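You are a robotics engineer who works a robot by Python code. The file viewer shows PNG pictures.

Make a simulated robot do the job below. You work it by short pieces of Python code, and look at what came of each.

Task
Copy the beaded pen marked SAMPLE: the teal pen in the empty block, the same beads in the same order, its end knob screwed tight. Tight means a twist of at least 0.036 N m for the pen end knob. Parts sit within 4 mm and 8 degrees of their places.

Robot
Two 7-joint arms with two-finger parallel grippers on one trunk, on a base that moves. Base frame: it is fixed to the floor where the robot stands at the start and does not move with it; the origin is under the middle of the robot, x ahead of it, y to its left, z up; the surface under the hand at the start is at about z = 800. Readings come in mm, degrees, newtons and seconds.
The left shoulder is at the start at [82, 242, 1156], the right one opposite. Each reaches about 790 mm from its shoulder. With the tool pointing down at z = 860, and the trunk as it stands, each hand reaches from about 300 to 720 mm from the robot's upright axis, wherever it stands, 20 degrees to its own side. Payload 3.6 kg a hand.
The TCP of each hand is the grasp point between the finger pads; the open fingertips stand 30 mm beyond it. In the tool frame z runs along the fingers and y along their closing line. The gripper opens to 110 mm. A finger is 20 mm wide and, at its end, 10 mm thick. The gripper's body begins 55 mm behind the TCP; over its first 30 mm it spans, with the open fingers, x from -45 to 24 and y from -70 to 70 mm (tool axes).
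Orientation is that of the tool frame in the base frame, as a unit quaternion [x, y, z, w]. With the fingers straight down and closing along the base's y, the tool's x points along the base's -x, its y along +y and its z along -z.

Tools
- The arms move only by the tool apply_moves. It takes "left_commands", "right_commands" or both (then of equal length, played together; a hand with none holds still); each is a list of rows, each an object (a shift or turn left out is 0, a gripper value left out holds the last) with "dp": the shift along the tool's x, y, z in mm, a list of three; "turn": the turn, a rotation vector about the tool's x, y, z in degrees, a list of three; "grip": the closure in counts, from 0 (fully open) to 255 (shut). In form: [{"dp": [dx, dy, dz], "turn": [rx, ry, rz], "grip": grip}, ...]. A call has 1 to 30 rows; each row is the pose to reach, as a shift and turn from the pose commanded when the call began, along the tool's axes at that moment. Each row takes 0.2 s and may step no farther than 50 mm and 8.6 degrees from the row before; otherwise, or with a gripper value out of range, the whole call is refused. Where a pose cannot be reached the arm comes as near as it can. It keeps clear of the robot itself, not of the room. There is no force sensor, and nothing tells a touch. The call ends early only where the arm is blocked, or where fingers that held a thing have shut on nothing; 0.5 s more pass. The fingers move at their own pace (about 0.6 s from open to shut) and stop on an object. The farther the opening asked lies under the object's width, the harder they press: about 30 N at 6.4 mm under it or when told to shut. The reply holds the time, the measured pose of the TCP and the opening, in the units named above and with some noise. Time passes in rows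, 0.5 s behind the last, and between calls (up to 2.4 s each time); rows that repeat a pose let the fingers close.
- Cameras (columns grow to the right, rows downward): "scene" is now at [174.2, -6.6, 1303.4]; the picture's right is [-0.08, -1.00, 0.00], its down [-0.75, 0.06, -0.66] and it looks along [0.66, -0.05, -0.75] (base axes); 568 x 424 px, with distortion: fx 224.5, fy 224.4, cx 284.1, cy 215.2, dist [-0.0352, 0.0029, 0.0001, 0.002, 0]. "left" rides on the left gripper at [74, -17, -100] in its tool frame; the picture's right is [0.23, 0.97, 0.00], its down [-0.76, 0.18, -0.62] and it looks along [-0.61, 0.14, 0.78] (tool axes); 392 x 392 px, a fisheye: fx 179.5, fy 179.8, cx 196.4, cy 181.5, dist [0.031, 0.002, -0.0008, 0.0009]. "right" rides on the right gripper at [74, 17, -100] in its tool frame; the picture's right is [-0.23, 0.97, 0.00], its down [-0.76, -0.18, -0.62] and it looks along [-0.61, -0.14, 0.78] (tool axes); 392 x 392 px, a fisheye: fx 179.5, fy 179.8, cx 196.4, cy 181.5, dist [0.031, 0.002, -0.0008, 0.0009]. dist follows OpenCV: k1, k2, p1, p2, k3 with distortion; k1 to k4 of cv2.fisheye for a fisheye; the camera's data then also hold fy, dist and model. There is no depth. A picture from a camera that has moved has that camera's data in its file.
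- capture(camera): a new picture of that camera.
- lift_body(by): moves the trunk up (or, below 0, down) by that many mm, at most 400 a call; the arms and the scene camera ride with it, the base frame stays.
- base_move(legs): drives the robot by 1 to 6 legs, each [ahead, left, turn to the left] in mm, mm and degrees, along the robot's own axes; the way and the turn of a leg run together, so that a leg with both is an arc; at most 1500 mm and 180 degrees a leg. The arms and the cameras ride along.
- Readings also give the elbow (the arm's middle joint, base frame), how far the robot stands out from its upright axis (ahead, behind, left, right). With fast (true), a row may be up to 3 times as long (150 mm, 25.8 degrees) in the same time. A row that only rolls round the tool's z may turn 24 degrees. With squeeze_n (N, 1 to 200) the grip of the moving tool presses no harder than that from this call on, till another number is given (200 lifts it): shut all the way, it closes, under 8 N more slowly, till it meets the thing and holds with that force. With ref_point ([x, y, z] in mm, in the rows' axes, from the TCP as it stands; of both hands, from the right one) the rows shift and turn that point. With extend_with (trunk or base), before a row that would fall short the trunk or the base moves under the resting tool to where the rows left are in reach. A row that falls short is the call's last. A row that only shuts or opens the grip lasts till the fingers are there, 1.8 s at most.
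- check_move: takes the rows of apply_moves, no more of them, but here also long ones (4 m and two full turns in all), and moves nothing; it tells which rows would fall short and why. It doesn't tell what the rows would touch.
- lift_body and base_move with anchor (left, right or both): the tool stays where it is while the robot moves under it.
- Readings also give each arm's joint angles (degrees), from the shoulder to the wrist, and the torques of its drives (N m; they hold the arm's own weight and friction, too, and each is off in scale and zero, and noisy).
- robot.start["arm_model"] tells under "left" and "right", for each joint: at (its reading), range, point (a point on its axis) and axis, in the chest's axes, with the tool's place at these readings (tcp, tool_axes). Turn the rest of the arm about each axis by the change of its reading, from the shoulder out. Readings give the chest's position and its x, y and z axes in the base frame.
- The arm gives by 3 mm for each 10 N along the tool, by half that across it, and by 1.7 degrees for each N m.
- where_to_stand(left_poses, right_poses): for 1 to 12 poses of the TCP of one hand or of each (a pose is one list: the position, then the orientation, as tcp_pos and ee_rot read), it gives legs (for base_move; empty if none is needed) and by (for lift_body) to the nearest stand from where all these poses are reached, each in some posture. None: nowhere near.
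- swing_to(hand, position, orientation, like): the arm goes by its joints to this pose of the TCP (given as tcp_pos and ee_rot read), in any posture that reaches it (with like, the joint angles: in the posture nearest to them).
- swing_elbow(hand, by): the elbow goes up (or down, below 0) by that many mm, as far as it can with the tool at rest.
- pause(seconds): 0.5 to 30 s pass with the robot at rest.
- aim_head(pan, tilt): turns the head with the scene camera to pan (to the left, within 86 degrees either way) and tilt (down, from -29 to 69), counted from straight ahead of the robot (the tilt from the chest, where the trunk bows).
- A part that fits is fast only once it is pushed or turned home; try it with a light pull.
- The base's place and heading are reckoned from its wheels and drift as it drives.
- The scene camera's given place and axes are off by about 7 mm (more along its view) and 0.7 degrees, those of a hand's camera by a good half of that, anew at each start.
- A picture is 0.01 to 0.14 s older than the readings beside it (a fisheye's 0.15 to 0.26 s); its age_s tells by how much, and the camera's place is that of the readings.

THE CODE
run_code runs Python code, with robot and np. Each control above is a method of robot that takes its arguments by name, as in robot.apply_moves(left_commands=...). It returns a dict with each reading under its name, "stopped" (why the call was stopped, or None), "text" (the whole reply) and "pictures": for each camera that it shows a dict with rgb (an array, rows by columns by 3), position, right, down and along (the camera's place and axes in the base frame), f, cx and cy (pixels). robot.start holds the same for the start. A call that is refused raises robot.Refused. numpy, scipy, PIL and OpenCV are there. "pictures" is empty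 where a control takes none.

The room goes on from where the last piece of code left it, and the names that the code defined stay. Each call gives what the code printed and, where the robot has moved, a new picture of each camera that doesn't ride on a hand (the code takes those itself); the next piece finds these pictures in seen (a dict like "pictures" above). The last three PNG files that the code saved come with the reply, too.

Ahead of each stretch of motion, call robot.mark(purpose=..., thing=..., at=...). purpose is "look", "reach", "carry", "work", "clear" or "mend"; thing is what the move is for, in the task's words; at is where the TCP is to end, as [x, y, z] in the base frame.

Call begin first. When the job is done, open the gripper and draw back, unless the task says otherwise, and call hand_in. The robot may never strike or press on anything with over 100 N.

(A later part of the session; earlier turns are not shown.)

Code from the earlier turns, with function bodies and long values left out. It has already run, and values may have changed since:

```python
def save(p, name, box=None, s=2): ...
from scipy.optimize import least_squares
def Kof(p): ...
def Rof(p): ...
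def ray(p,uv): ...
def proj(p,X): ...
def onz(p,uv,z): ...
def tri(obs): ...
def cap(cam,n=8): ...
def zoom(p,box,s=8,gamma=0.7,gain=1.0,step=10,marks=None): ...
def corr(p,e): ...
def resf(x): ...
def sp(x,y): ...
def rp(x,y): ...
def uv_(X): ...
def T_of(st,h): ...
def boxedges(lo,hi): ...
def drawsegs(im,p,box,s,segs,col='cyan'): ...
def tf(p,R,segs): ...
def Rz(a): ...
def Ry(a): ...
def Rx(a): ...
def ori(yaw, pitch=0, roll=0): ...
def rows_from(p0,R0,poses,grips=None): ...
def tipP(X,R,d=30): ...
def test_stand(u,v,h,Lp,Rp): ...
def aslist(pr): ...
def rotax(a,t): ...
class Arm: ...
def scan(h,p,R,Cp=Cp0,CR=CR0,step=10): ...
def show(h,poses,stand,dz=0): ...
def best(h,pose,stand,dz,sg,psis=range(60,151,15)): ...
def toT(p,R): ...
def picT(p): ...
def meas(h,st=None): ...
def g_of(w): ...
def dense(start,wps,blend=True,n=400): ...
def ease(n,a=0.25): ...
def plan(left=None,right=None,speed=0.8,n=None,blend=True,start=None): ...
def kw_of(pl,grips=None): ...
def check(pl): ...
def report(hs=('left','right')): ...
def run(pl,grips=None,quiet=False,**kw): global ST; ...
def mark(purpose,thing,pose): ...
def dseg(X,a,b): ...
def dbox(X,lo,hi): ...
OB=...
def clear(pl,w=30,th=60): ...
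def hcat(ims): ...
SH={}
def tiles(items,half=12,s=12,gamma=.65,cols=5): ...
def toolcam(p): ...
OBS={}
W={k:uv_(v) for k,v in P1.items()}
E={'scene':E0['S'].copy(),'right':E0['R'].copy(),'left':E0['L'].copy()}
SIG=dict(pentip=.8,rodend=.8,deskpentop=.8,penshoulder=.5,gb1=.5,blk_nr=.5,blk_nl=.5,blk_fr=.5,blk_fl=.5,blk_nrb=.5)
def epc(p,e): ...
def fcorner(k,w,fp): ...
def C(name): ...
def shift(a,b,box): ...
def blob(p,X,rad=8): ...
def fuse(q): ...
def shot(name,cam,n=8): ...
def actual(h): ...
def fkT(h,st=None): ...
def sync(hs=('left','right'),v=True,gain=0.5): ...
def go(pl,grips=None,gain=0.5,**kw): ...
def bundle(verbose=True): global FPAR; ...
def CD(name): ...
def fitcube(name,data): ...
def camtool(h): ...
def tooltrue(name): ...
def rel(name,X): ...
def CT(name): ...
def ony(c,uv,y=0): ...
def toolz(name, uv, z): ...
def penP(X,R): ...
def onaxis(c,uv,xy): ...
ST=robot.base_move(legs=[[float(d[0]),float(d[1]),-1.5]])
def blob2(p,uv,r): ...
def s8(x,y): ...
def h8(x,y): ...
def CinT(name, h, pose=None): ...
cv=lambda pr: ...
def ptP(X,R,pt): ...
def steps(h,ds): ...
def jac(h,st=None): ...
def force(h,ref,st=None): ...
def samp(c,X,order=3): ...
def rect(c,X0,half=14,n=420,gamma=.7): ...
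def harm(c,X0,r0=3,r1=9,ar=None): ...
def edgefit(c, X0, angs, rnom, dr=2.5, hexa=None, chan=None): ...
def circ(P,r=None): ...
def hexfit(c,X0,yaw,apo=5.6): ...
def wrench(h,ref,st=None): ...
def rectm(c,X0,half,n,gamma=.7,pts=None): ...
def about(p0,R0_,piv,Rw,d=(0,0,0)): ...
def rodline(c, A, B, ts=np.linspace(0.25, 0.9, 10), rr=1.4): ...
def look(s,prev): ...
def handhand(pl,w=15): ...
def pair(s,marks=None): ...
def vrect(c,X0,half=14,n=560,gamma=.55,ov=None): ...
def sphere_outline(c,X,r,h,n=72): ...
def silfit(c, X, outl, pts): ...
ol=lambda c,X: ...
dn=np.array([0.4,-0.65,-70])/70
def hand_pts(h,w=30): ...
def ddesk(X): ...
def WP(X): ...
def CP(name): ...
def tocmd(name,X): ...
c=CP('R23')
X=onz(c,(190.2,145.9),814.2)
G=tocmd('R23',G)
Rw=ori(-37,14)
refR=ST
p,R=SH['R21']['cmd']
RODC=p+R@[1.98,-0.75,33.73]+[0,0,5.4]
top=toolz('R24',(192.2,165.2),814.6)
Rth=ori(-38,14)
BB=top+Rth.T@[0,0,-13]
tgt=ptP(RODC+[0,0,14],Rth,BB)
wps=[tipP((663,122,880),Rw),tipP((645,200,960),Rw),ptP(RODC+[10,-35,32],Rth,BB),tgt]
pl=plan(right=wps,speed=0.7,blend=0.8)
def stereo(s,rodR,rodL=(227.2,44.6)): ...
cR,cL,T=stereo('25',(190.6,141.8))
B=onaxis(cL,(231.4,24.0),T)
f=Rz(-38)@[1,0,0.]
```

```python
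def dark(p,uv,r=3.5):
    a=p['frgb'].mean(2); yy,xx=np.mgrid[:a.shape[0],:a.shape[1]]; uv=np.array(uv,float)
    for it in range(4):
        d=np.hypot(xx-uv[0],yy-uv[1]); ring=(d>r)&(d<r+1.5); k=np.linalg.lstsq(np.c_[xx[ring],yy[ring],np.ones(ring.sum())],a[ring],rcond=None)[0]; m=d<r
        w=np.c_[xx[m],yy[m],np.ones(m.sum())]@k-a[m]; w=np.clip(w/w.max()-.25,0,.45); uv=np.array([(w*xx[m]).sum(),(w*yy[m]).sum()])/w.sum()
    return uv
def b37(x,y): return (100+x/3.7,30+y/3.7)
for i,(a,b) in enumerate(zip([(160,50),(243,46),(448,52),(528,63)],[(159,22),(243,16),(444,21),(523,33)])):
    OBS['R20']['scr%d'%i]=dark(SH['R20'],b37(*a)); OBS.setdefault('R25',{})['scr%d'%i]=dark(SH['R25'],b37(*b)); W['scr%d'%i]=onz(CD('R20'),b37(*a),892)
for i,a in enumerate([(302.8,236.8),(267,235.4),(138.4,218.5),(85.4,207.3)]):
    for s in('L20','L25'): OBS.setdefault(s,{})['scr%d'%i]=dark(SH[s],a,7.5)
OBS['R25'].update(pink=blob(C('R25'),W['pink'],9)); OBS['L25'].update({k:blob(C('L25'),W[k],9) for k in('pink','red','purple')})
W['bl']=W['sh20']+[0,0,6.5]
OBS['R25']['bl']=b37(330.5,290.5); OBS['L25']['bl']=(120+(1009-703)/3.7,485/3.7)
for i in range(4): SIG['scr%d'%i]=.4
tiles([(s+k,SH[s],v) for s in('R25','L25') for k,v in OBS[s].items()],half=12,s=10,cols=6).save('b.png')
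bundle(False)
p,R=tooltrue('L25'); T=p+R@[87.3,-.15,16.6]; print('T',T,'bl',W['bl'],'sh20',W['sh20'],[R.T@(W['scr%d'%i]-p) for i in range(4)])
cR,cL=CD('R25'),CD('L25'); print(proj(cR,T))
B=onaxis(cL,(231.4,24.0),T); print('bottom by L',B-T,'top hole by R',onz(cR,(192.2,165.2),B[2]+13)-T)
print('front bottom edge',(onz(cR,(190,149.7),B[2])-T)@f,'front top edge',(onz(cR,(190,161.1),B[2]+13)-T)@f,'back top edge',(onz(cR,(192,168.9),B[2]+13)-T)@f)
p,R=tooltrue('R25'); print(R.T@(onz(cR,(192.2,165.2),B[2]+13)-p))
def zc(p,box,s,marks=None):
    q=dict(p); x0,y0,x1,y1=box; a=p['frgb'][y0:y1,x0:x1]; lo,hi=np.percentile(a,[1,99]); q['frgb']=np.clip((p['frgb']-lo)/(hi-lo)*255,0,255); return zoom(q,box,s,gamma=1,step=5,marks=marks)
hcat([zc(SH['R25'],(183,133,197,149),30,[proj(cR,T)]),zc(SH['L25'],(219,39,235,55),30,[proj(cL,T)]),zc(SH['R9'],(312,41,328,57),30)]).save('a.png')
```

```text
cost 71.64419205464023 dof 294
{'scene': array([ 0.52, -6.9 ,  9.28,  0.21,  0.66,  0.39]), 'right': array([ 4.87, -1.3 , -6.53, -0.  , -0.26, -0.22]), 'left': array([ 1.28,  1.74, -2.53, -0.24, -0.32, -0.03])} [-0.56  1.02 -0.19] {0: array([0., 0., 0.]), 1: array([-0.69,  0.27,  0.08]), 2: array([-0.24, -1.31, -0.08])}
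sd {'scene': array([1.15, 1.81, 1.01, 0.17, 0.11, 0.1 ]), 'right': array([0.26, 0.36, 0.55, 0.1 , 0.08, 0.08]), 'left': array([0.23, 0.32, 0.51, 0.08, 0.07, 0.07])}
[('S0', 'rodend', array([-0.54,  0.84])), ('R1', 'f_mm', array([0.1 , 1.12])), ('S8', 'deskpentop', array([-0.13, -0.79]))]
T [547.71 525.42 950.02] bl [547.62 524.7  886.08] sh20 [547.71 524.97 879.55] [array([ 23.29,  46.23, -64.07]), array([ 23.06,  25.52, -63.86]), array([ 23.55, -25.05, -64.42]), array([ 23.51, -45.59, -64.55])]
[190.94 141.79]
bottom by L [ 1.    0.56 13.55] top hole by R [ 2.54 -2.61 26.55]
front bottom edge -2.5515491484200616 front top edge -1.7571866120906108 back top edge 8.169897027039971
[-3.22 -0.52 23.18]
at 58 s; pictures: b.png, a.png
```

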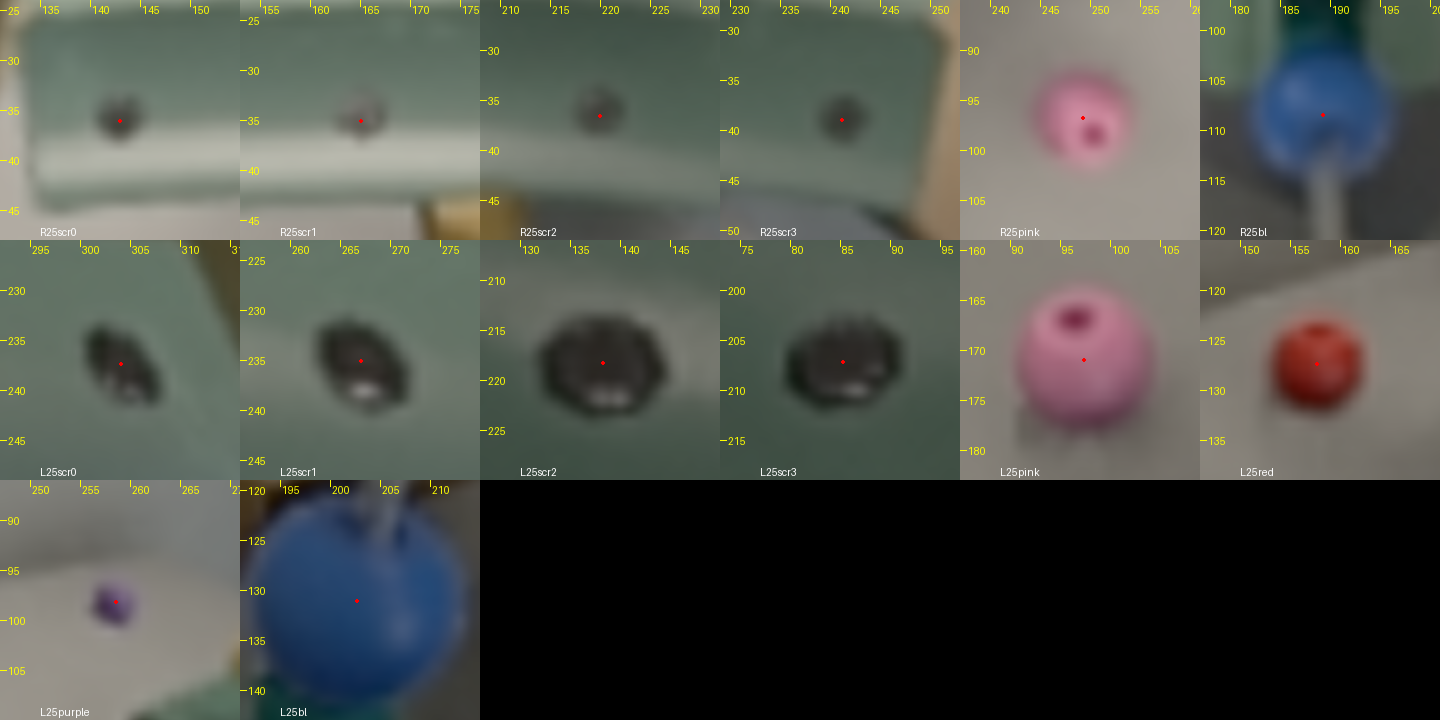

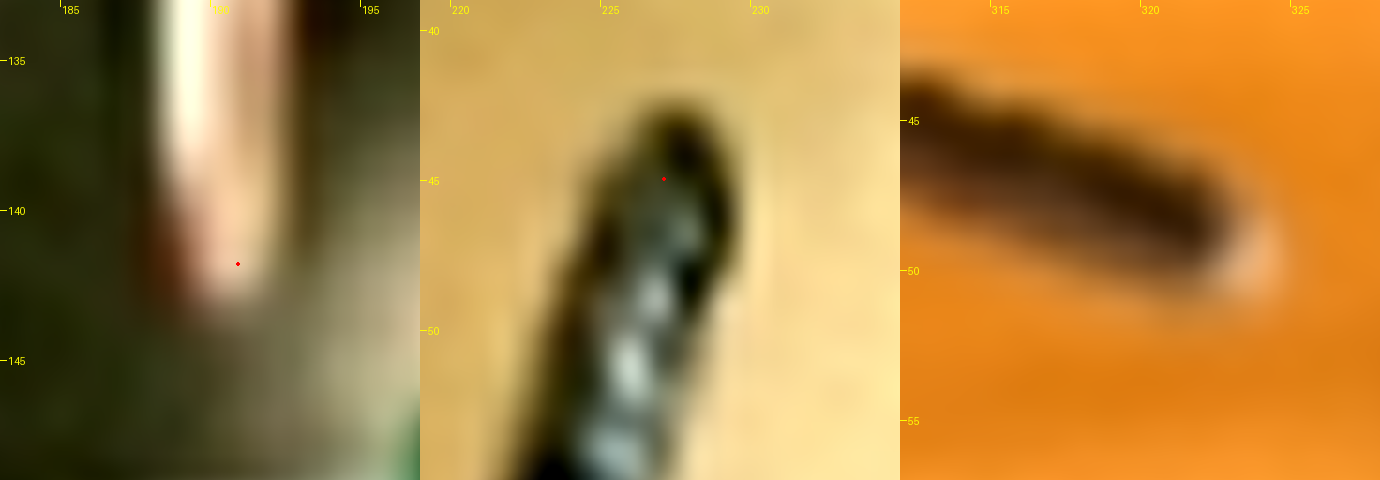

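```python
refR=ST; c=np.array([-2.7,2.6,0])
go(steps('right',[c*.6+[0,0,-3]]+[c+[0,0,-z] for z in(7,10,12,14,16,17,17.2)]),gain=0); print('F',force('right',refR))
shot('R26','right'); shot('L26','left')
pair('26').save('a.png'); print('bead in hand',shift(SH['R25'],SH['R26'],(186,156,197,168)))
```

```text
right tip [546.08 530.11 950.28] err [ 0.21  0.68 -0.87] [-0.29 -0.06  0.08] fk tip [545.27 529.11 950.17] w 12.8 
   q [112.9, 6.7, -104.3, 89.5, -120.4, 107.4, -75.1] tq [16.03, 1.24, 8.09, -0.86, -0.16, -0.15, 0.15]
t 59.5 stopped None chest [273.8, 323.6, 1158.6]
F [-0.62  0.55  1.18]
bead in hand [0.05 0.15]
at 60 s; pictures: scene, a.png
```

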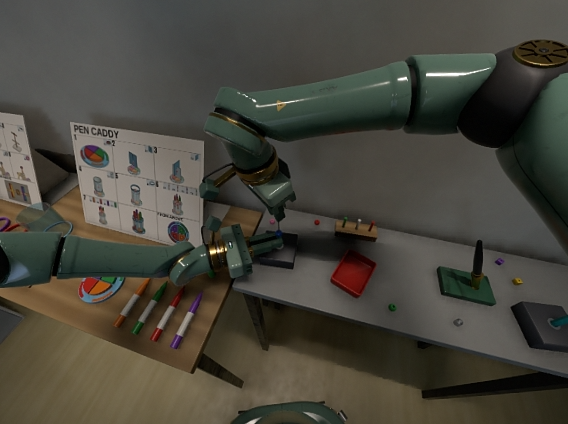

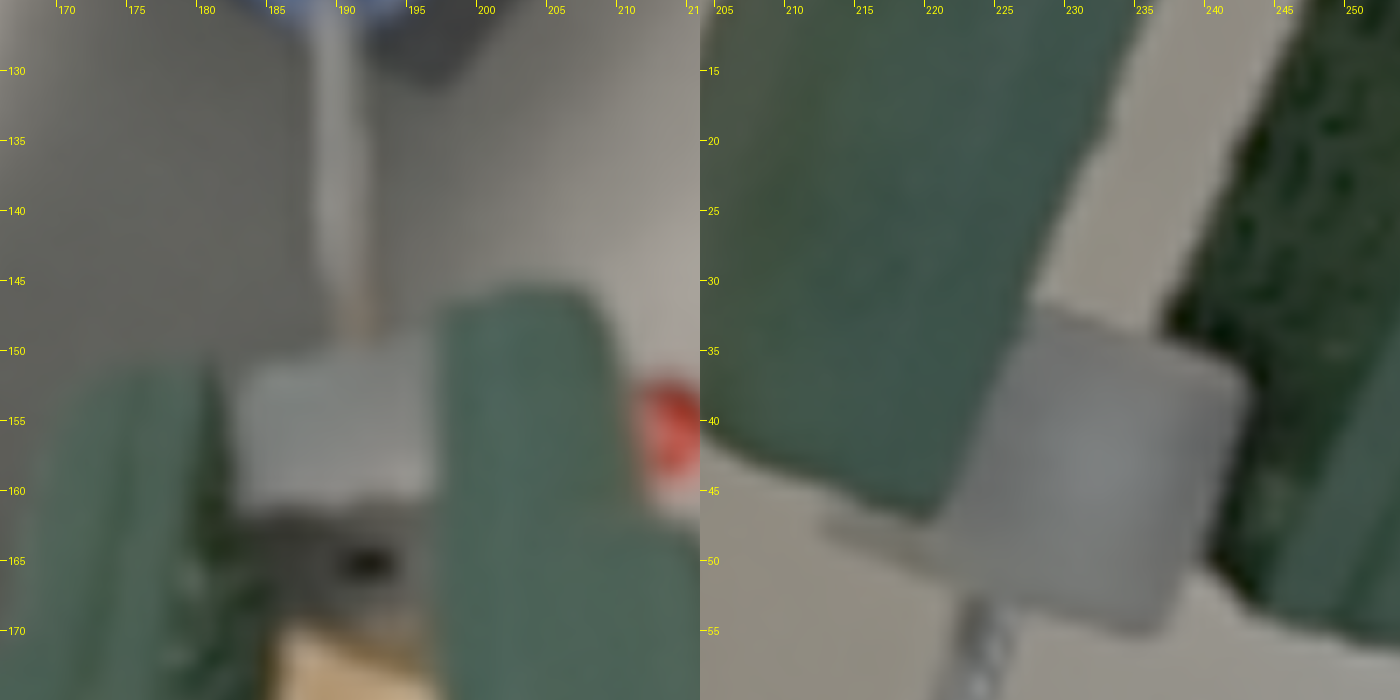

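```python
pl=steps('right',[dn*z for z in(4,12,22,32,39,42,42)])
go(pl,{'right':[None]*6+[g_of(28)]},gain=0)
shot('R27','right'); shot('L27','left')
hcat([zoom(SH['R27'],(130,70,250,190),5.8,step=20),zoom(SH['L27'],(155,35,275,155),5.8,step=20)]).save('a.png')
OB['beads']=lambda X:dseg(X,(548,526,880),(548,526.5,900))-9
G=WP(W['pink']); print(G, onz(CP('R25'),OBS['R25']['pink'],806))
for yaw in(-55,-45,-38,-20,10):
    Rp=ori(yaw,9); wps=[tipP((556,524,962),Rth),tipP((630,565,935),Rp),tipP((G[0],G[1],860),Rp),tipP((G[0],G[1],802),Rp)]
    print(yaw); d=plan(right=wps,n=60); clear(d,28); handhand(d,28); check(plan(right=wps))
```

```text
right tip [547.18 530.72 909.45] err [1.07 1.69 0.3 ] [-0.48  0.06  0.07] fk tip [546.52 530.6  909.2 ] w 27.8 
   q [108.4, 5.9, -106.4, 88.4, -122.6, 103.8, -72.6] tq [15.25, 1.05, 7.99, -0.34, -0.17, -0.02, 0.14]
t 61.4 stopped None chest [273.8, 323.8, 1158.6]
[639.18 573.46 806.52] [639.36 575.39 806.  ]
-55
right 60 clear {'rod': (2.5, 16), 'beads': (7.8, 0), 'wall': (24.0, 59), 'sign': (36.3, 59), 'block': (11.1, 59)}
hand-hand 26.2 59
every row is in reach
-45
right 60 clear {'rod': (2.0, 16), 'beads': (7.8, 0), 'wall': (28.9, 59), 'sign': (44.8, 59), 'block': (10.3, 59)}
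hand-hand 20.8 59
every row is in reach
-38
right 60 clear {'rod': (2.0, 16), 'beads': (7.8, 0), 'wall': (33.1, 48), 'sign': (52.6, 48), 'block': (11.3, 59)}
hand-hand 20.8 59
every row is in reach
-20
right 60 clear {'rod': (3.4, 15), 'beads': (7.8, 0), 'wall': (41.9, 47), 'block': (16.3, 59)}
hand-hand 16.7 59
every row is in reach
10
right 60 clear {'rod': (5.5, 14), 'beads': (8.1, 0), 'wall': (42.9, 59), 'block': (27.9, 59)}
hand-hand 28.8 59
every row is in reach
at 61 s; pictures: scene, a.png
```

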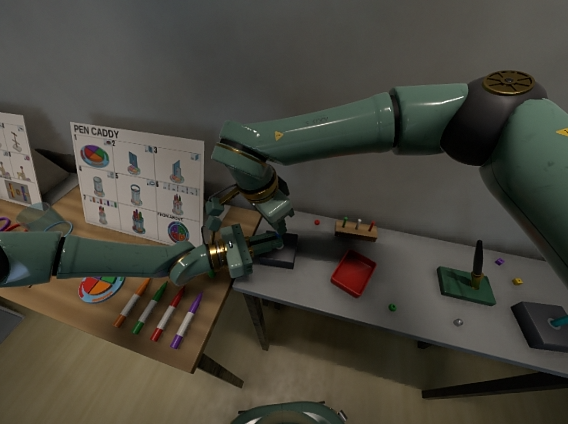

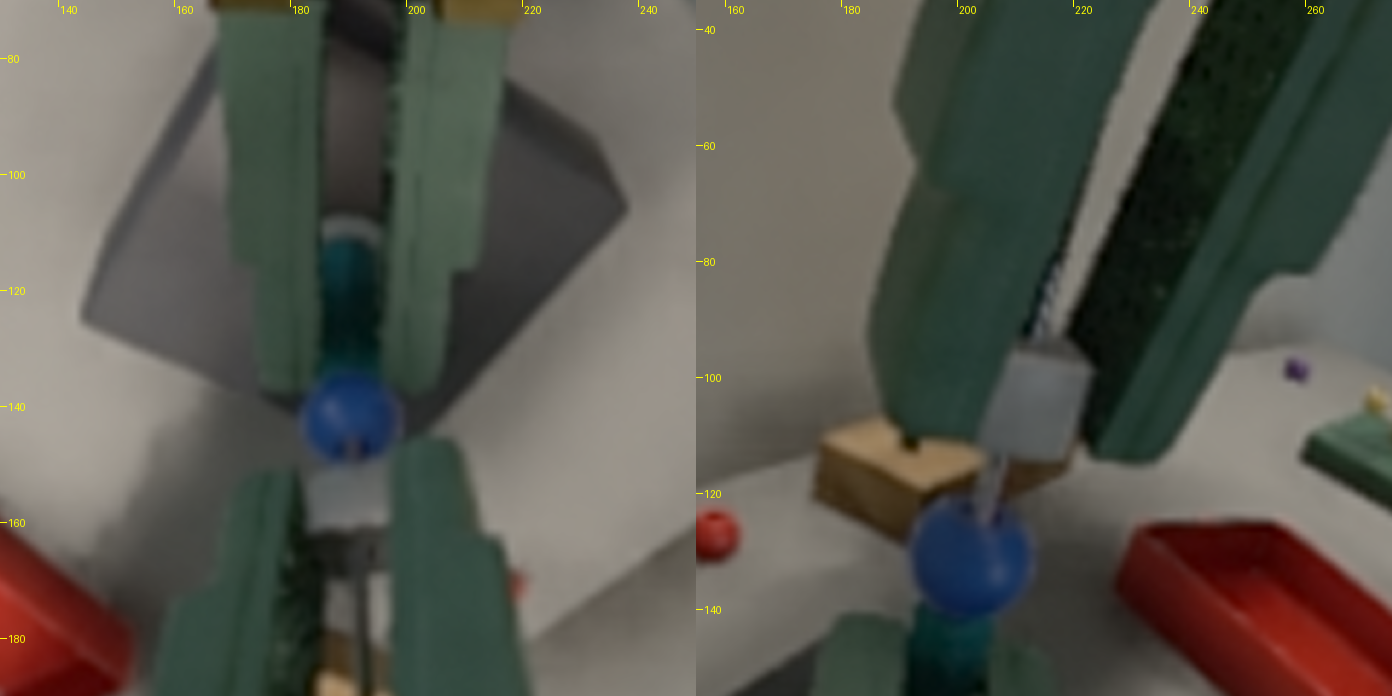

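```python
Rp=ori(-42,9); G=np.array([639,575,806.])
wps=[tipP((550,528,972),Rth),tipP((632,570,962),Rp),tipP((G[0],G[1],880),Rp),tipP((G[0],G[1],826),Rp)]
d=plan(right=wps,n=80); clear(d,28); handhand(d,28)
pl=plan(right=wps,speed=0.55); pl['right']+=[pl['right'][-1]]; check(pl)
mark('reach','pink bead',tipP((G[0],G[1],802),Rp))
go(pl,gain=0.3)
shot('R28','right'); shot('L28','left')
hcat([zoom(SH['R28'],(20,20,260,220),3.3,step=20),zoom(SH['L28'],(60,20,260,220),3.3,step=20)]).save('a.png')
u=blob(CP('R28'),G,9); u2=proj(CD('L25'),W['pink']); print(u)
hcat([zoom(SH['R28'],(u[0]-20,u[1]-20,u[0]+20,u[1]+20),16,step=5,marks=[u]),zoom(SH['L28'],(65,115,145,195),8,step=5)]).save('b.png')
```

```text
right 80 clear {'rod': (10.4, 16), 'beads': (7.7, 0), 'wall': (30.8, 79), 'sign': (46.4, 64), 'block': (14.1, 79)}
hand-hand 29.1 0
every row is in reach
right tip [638.45 573.54 826.33] err [-0.55 -1.46  0.33] [-0.43 -0.02  0.14] fk tip [637.55 573.44 825.95] w 27.8 
   q [94.7, -5.6, -107.5, 46.7, -118.6, 93.6, -91.7] tq [18.78, -0.13, 5.61, -0.46, -0.08, -0.02, 0.14]
t 64.7 stopped None chest [273.8, 323.7, 1158.6]
[192.66 144.43]
at 65 s; pictures: scene, a.png, b.png
```

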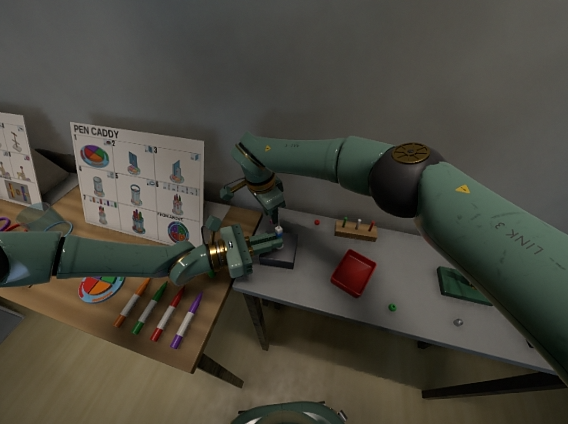

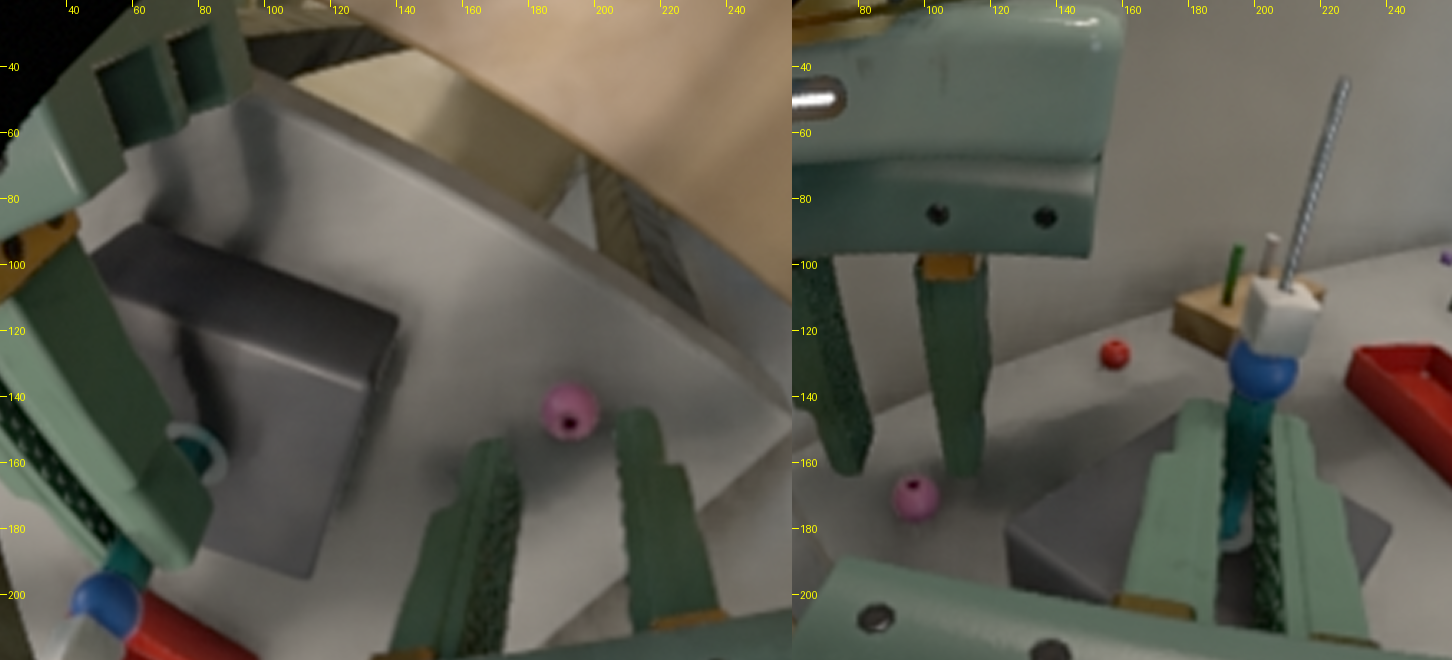

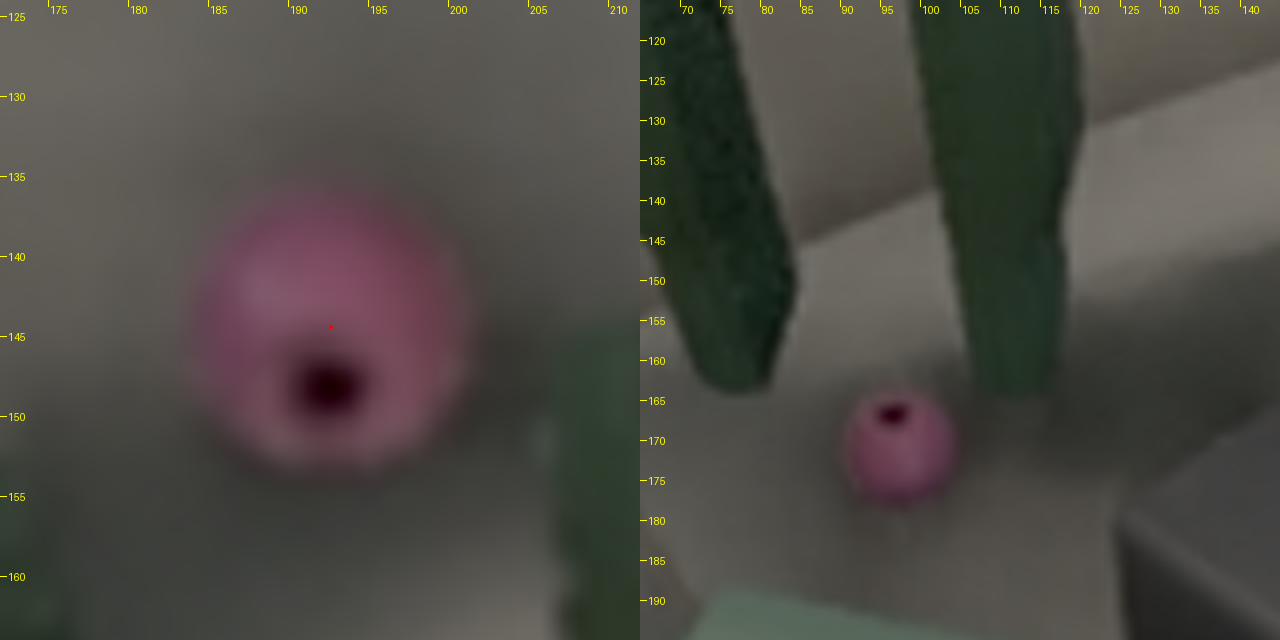

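```python
c=CP('R28'); X=onz(c,(192.7,144.6),805.8); print(X,tri([(c,(192.7,144.6)),(CP('L28'),OBS['L25']['pink']),(CP('R25'),OBS['R25']['pink']),(CP('R18'),OBS['R18']['pink'])]))
G=tocmd('R28',X+Rz(-42)@[1.0,0,0]); G[2]=802.2; print(G)
tgt=tipP(G,Rp); pl=plan(right=[tgt],n=4); pl['right']+=[tgt]*2; clear(pl,26); handhand(pl,26)
refR=ST
go(pl,{'right':[None]*5+[255]},gain=0,squeeze_n=10); print(force('right',refR))
shot('R29','right'); shot('L29','left')
hcat([zoom(SH['R29'],(166,130,216,180),14,step=5,gamma=.5),zoom(SH['L29'],(72,140,122,190),14,step=5,gamma=.5)]).save('b.png')
```

```text
[639.52 573.3  805.8 ] (array([638.84, 574.2 , 806.78]), [array([-0. , -0.4]), array([-1.1, -0.1]), array([-0.6,  0.5]), array([-0.1, -0.2])])
[640.64 573.76 802.2 ]
right 6 clear {'wall': (29.2, 5), 'block': (12.8, 5), 'sign': (46.8, 0), 'rod': (39.3, 0), 'beads': (31.8, 0)}
hand-hand 21.8 3
right tip [640.6  574.9  803.97] err [-0.03  1.14  1.77] [-0.13  0.18  0.15] fk tip [639.93 574.01 802.66] w 14.7 
   q [91.7, -7.2, -107.8, 42.2, -118.6, 91.2, -92.9] tq [17.46, -0.85, 5.27, -0.21, -0.18, -0.09, 0.15]
t 67.2 stopped None chest [273.8, 323.7, 1158.5]
[ 0.38  0.51 -2.58]
at 67 s; pictures: scene, b.png
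```

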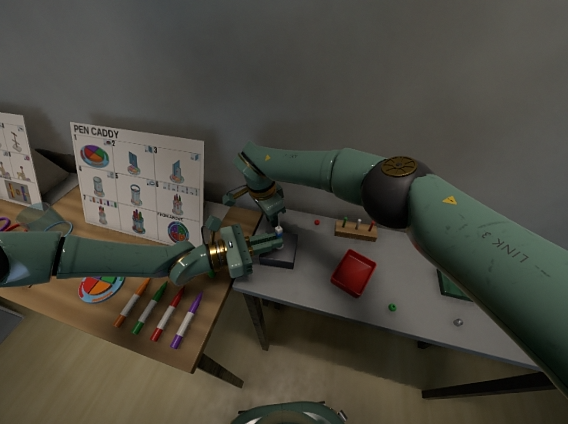

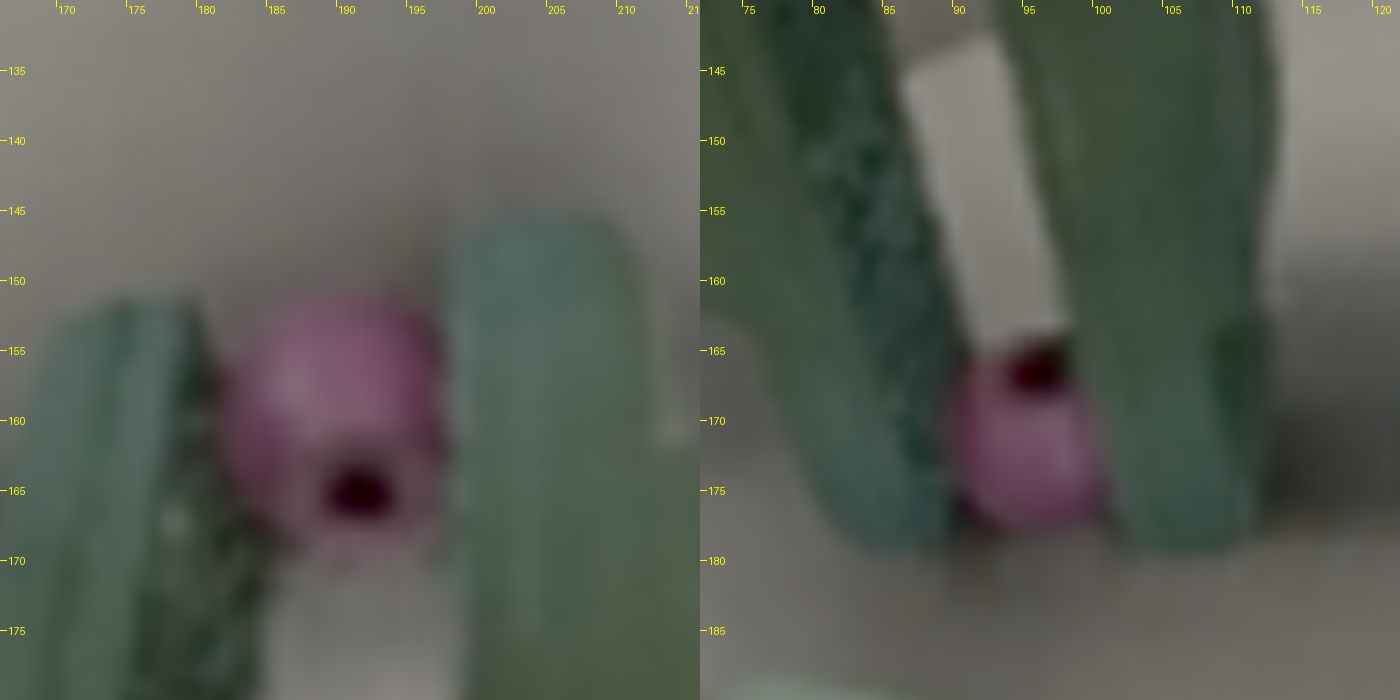

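```python
top=toolz('R29',(191.6,165.3),813.0); Rth=ori(-40,9); BB=top+Rth.T@[0,0,-13]; print(top,BB)
RODC=np.array([547.6,527.6,950.9])
tgt=ptP(RODC+[0,0,14],Rth,BB)
wps=[tipP((640,574,890),Rp),tipP((628,567,978),Rp),ptP(RODC+[14,8,24],Rth,BB),tgt]
d=plan(right=wps,n=100); clear(d,15); handhand(d,15)
pl=plan(right=wps,speed=0.55); pl['right']+=[tgt]; check(pl)
mark('carry','pink bead onto the pen',ptP(RODC+[0,0,-42],Rth,BB))
go(pl,gain=0)
def over(s):
    shot('R'+s,'right'); shot('L'+s,'left')
    hcat([zoom(SH['R'+s],(166,125,216,175),14,step=5,gamma=.55),zoom(SH['L'+s],(208,0,258,50),14,step=5,gamma=.55)]).save('a.png')
    # left hand is still: locate the right camera on its screws and the first bead
    print('left moved px',shift(SH['L25'],SH['L'+s],(150,119,166,135)),'rod px',shift(SH['L25'],SH['L'+s],(220,40,233,58)))
    c=C('R'+s); o={'scr%d'%i:dark(c,proj(c,W['scr%d'%i])) for i in range(4)}
    return c,o
def locate(s,c,o,rodR):
    p,R=tooltrue('L25'); T=p+R@[87.3,-.15,16.6]; X=[W[k] for k in o]+[T]; U_=list(o.values())+[rodR]
    f=lambda e:np.r_[(proj(corr(c,e),X)-U_).ravel()/.3,e/[1,1,1,.12,.12,.12]]
    sol=least_squares(f,np.zeros(6)); print('fix',sol.x,'res',sol.fun[:-6]*.3)
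    cL=CD('L25'); cL['frgb']=SH['L'+s]['frgb']
    return corr(c,sol.x),cL,T
c,o=over('30')
```

```text
[-1.93 -0.66 21.17] [ 0.1  -0.66 34.01]
right 100 clear {'wall': (29.2, 5), 'block': (16.7, 0), 'sign': (47.4, 31), 'rod': (17.5, 99), 'beads': (32.1, 13)}
hand-hand 21.9 0
every row is in reach
right tip [547.38 527.58 967.34] err [-0.24 -0.86 -1.53] [ 0.12  0.11 -0.33] fk tip [545.85 528.02 967.  ] w 14.7 
   q [113.1, 9.9, -101.2, 89.3, -116.8, 106.8, -75.5] tq [16.37, 0.57, 7.7, -1.2, -0.02, 0.1, 0.05]
t 70.4 stopped None chest [273.6, 323.5, 1158.4]
left moved px [ 0.09 -0.11] rod px [-0.06 -0.13]
at 70 s; pictures: scene, a.png
```

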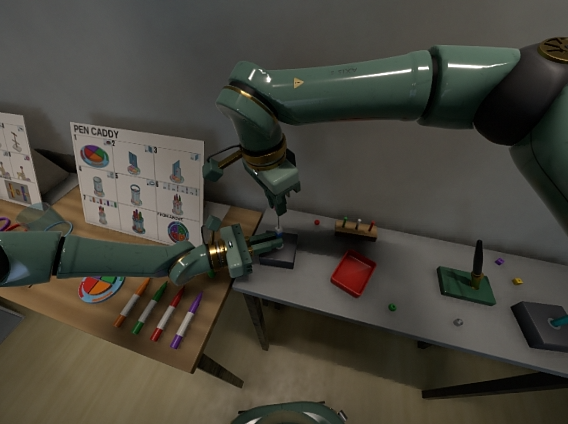

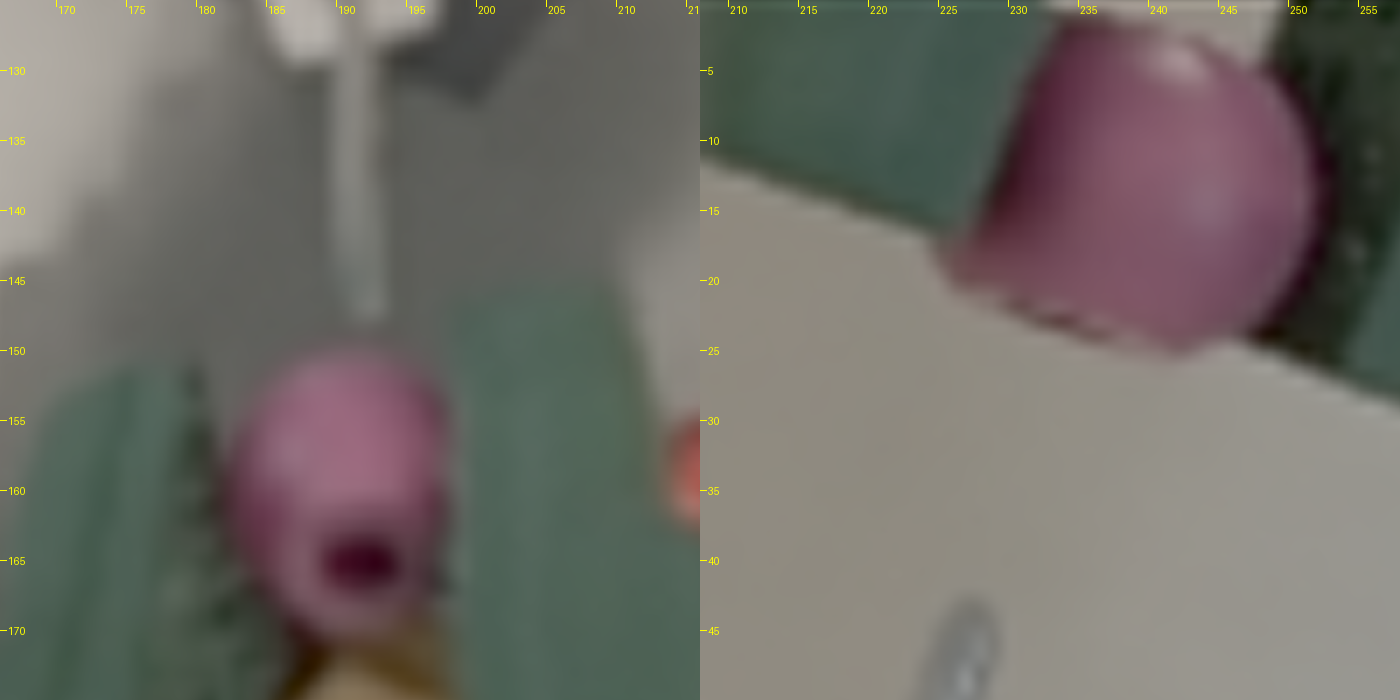

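```python
cR,cL,T=locate('30',c,o,(192.1,146.6))
B=onaxis(cL,(234.0,23.0),T); Tp=onaxis(cL,(241.7,2.2),T); print('bottom by L',B-T,'top',Tp-T)
h_=13.2
print('top hole by R',onz(cR,(191.8,165.2),B[2]+h_)-T,'centre by R',onz(cR,(191.4,159.9),B[2]+h_/2)-T)
hcat([vrect(cL,T+[0,0,14],18,640),rectm(cR,np.r_[T[:2],B[2]+h_],16,640,.5)]).save('a.png')
```

```text
fix [-0.17  0.25 -0.16 -0.    0.01  0.03] res [-0.    0.25  0.1   0.05  0.24 -0.38 -0.04  0.07 -0.26  0.02]
bottom by L [-0.12 -0.06 14.62] top [-0.76 -0.41 28.78]
top hole by R [-1.06  0.9  27.82] centre by R [-1.36  0.86 21.22]
at 70 s; pictures: a.png
```

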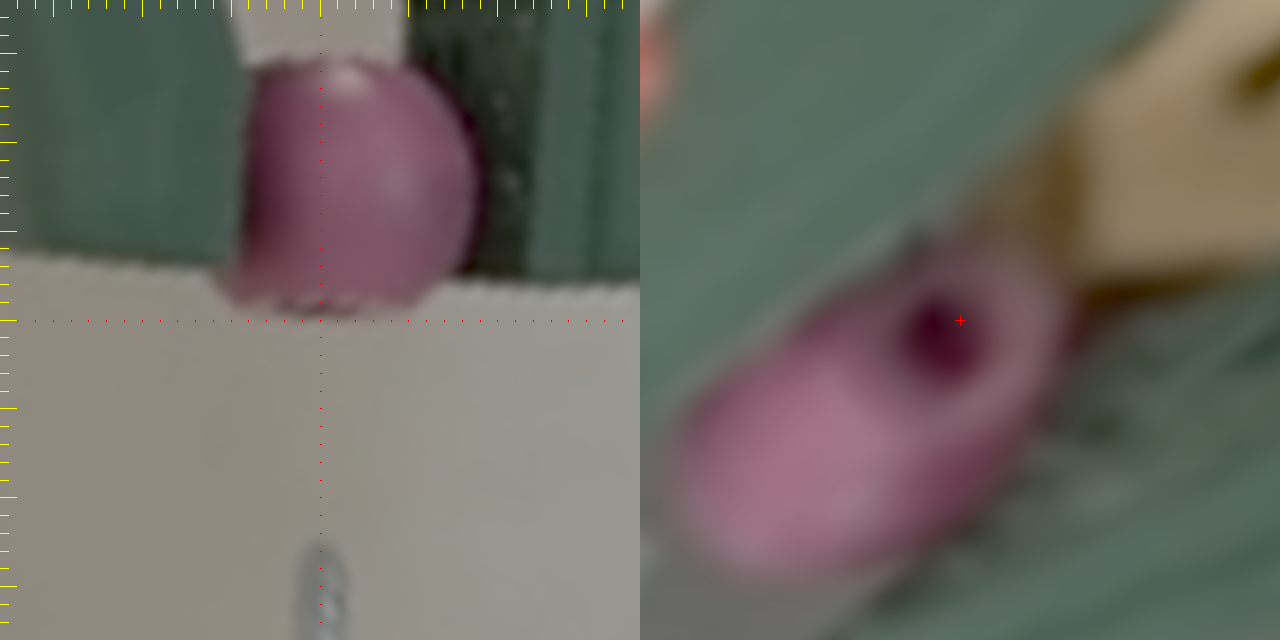

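```python
def thread(s,prev,c,gap,slide,box=(186,156,197,168)):
    refR=ST; c=np.r_[c,0]
    go(steps('right',[c*.6+[0,0,-3]]+[c+[0,0,-gap-z] for z in(-5.5,-2.3,0,2,4,5.2,5.4)]),gain=0); F=force('right',refR); print('F',F)
    shot('R'+s,'right'); shot('L'+s,'left'); pair(s).save('a.png'); sh=shift(SH['R'+prev],SH['R'+s],box); print('bead in hand',sh)
    if F[2]>-3.5 and np.abs(sh).max()<0.6:
        go(steps('right',[dn*slide*z for z in(.1,.32,.58,.82,.97,1,1)]),{'right':[None]*6+[g_of(28)]},gain=0); return True
    print('NOT IN')
thread('31','30',(1.2,-1.1),13.1,33)
```

```text
right tip [549.48 528.37 949.06] err [ 0.66  1.03 -1.31] [-0.03  0.19 -0.34] fk tip [548.18 528.03 949.29] w 14.7 
   q [111.2, 9.8, -102.1, 89.0, -117.7, 105.1, -74.6] tq [15.89, 0.68, 7.68, -1.01, -0.31, -0.16, 0.11]
t 72.2 stopped None chest [273.6, 323.5, 1158.4]
F [ 0.96  1.11 -1.25]
bead in hand [-0.04 -0.1 ]
right tip [549.81 529.13 917.49] err [0.8  2.09 0.12] [0.   0.16 0.07] fk tip [549.64 528.63 917.78] w 27.9 
   q [106.7, 9.6, -102.5, 88.7, -121.2, 103.3, -73.5] tq [15.88, 0.6, 7.97, -0.22, -0.09, 0.01, 0.15]
t 73.9 stopped None chest [274.4, 323.0, 1160.0]
at 74 s; pictures: scene, a.png
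```

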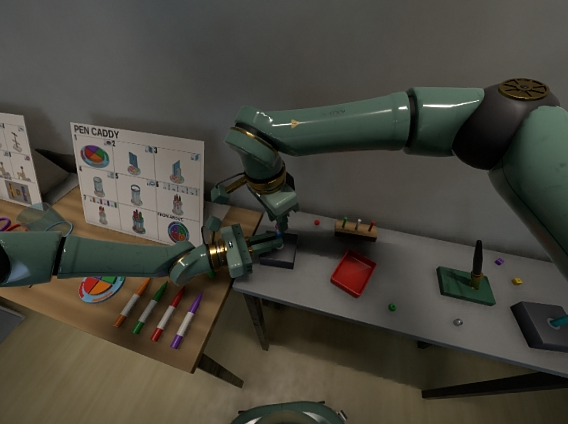

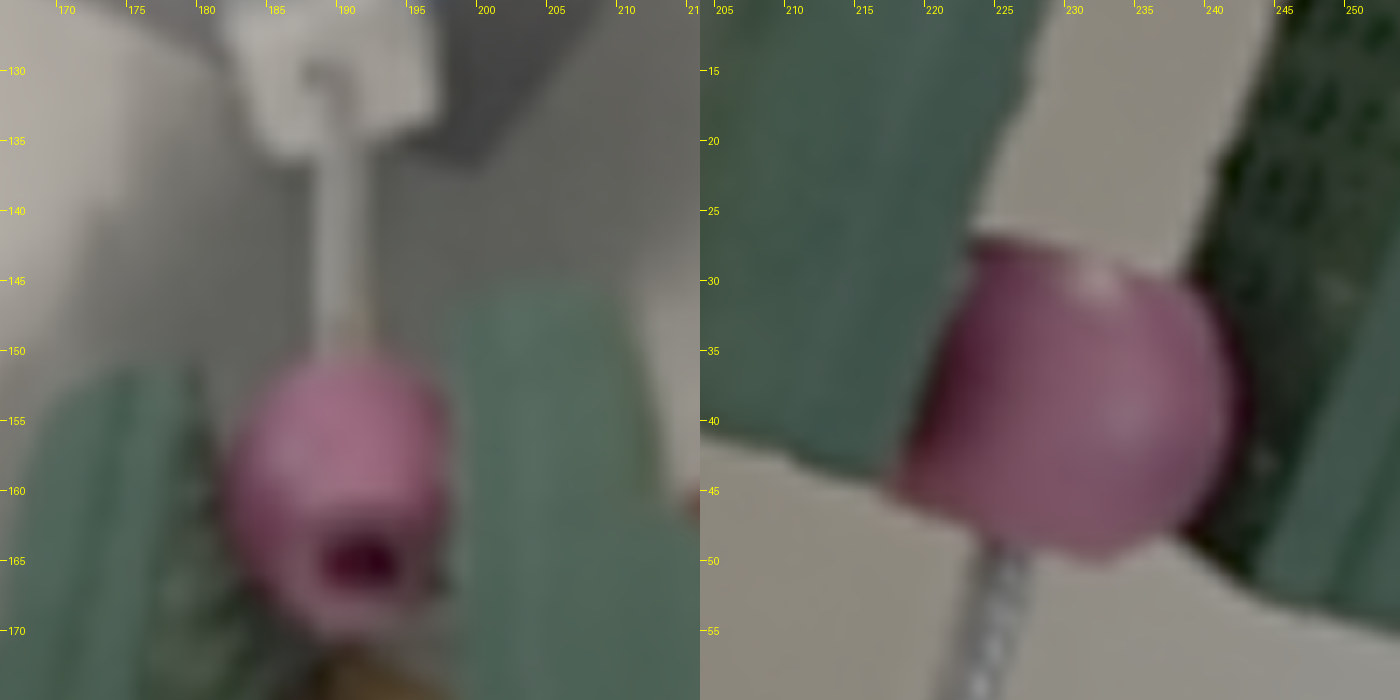

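```python
OB['sample']=lambda X:dseg(X,(508,-60,836),(508,-60,958))-9
Ry_=ori(-74.4,6); G=np.array([612.5,-47.5,806])
wps=[tipP((557,521,968),Rth),tipP((640,230,990),ori(-55,8)),tipP((618,-25,960),Ry_),tipP((G[0],G[1],880),Ry_),tipP((G[0],G[1],826),Ry_)]
d=plan(right=wps,n=150); clear(d,28); handhand(d,28)
pl=plan(right=wps,speed=0.78); pl['right']+=[pl['right'][-1]]; check(pl); print(len(pl['right']))
```

```text
right 150 clear {'rod': (11.1, 12), 'beads': (13.1, 0), 'wall': (23.4, 74), 'deskpen': (34.7, 85), 'sample': (39.0, 133), 'sblock': (23.2, 149)}
hand-hand 38.7 0
every row is in reach
26
at 74 s; pictures: scene
```

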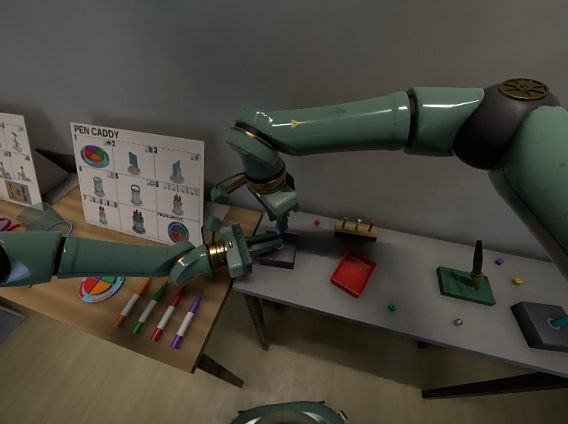

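```python
mark('reach','yellow bead',tipP((G[0],G[1],802),Ry_))
go(pl,gain=0.3)
shot('R32','right'); shot('L32','left')
hcat([zoom(SH['R32'],(20,20,260,220),3.3,step=20),zoom(SH['L32'],(160,30,260,160),5,step=20)]).save('a.png')
u=blob(CP('R32'),G,11); print(u)
zoom(SH['R32'],(u[0]-20,u[1]-20,u[0]+20,u[1]+20),16,step=5,marks=[u]).save('b.png')
```

```text
right tip [612.71 -47.94 825.34] err [ 0.21 -0.44 -0.66] [ 0.14 -0.02 -0.04] fk tip [611.62 -48.56 825.4 ] w 27.9 
   q [118.9, 95.1, -127.9, 97.8, -125.5, 86.0, -104.1] tq [5.98, -4.28, 8.05, 0.9, -0.15, 0.02, 0.11]
t 79.2 stopped None chest [274.2, 322.7, 1160.0]
[191.91 143.99]
at 79 s; pictures: scene, a.png, b.png
```

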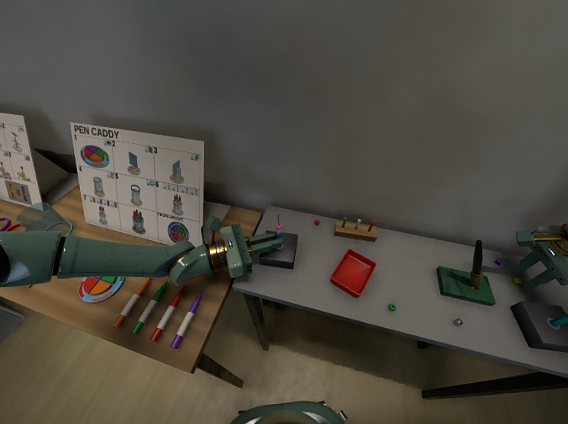

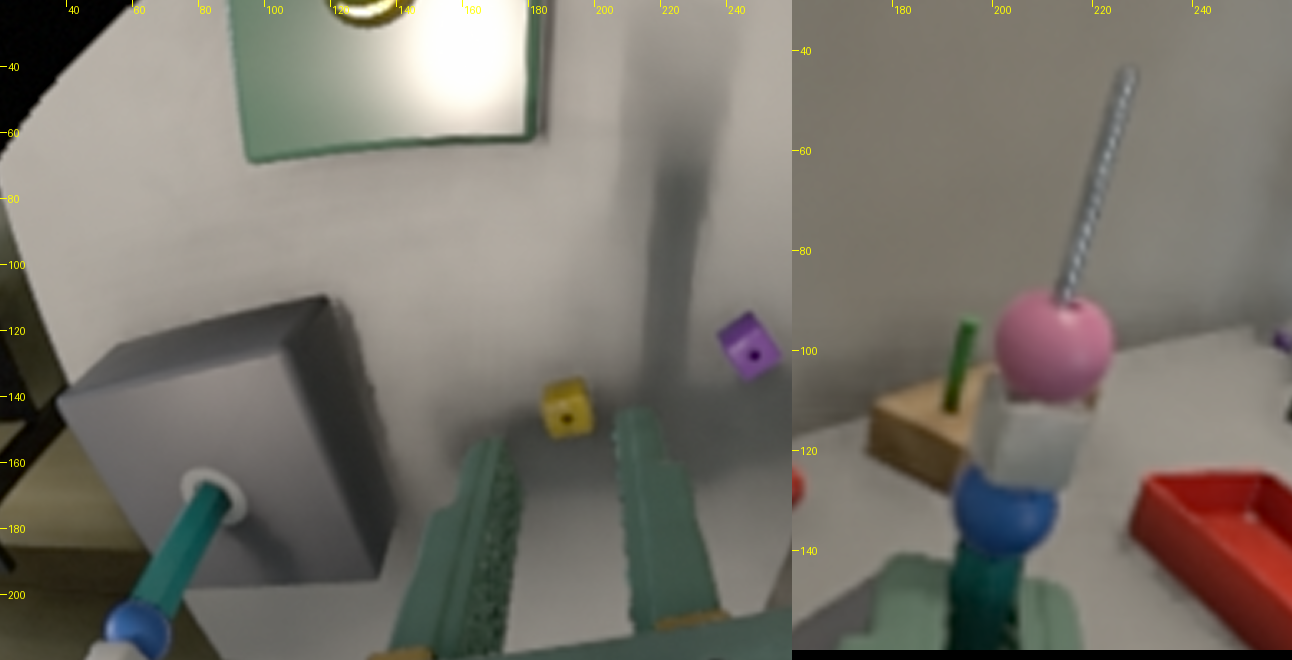

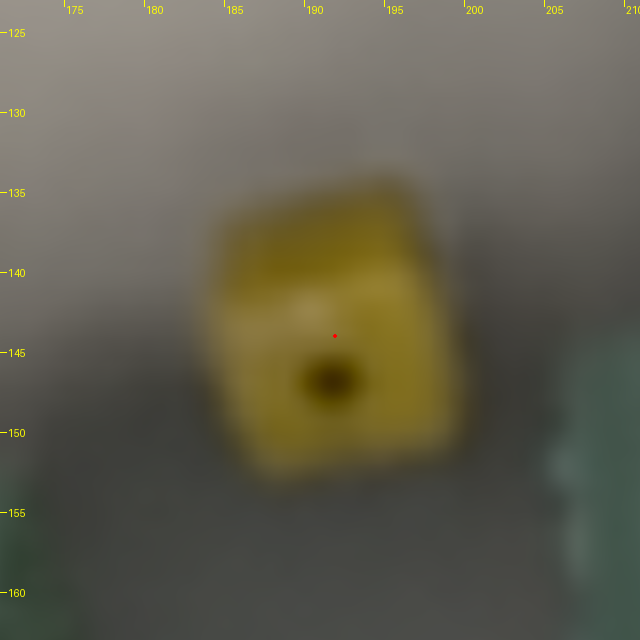

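```python
c=CP('R32'); X=onz(c,(191.8,146.9),813.0); a,b=onz(c,(183.2,142.3),813),onz(c,(198,138.8),813); print(X,np.degrees(np.arctan2(*(b-a)[1::-1]))-90)
G=tocmd('R32',X+Rz(-74)@[0.5,0,0]); G[2]=802.3; print(G)
tgt=tipP(G,Ry_); pl=plan(right=[tgt],n=4); pl['right']+=[tgt]*2; clear(pl,26)
refR=ST
go(pl,{'right':[None]*5+[255]},gain=0,squeeze_n=10); print(force('right',refR))
shot('R33','right')
zoom(SH['R33'],(166,130,216,180),14,step=5,gamma=.5).save('b.png')
```

```text
[612.36 -44.76 813.  ] -72.98718277696082
[612.34 -44.95 802.3 ]
right 6 clear {'wall': (44.5, 0), 'deskpen': (47.5, 3), 'sample': (39.1, 0), 'sblock': (22.4, 3)}
right tip [611.28 -44.92 802.88] err [-1.06  0.04  0.58] [ 0.06  0.11 -0.01] fk tip [611.66 -44.34 802.17] w 12.7 
   q [116.1, 92.5, -130.6, 96.4, -122.4, 79.2, -100.2] tq [6.0, -4.54, 7.23, 0.33, -0.03, -0.04, 0.11]
t 81.9 stopped None chest [274.1, 322.8, 1160.0]
[ 0.4   0.03 -2.62]
at 82 s; pictures: scene, b.png
```

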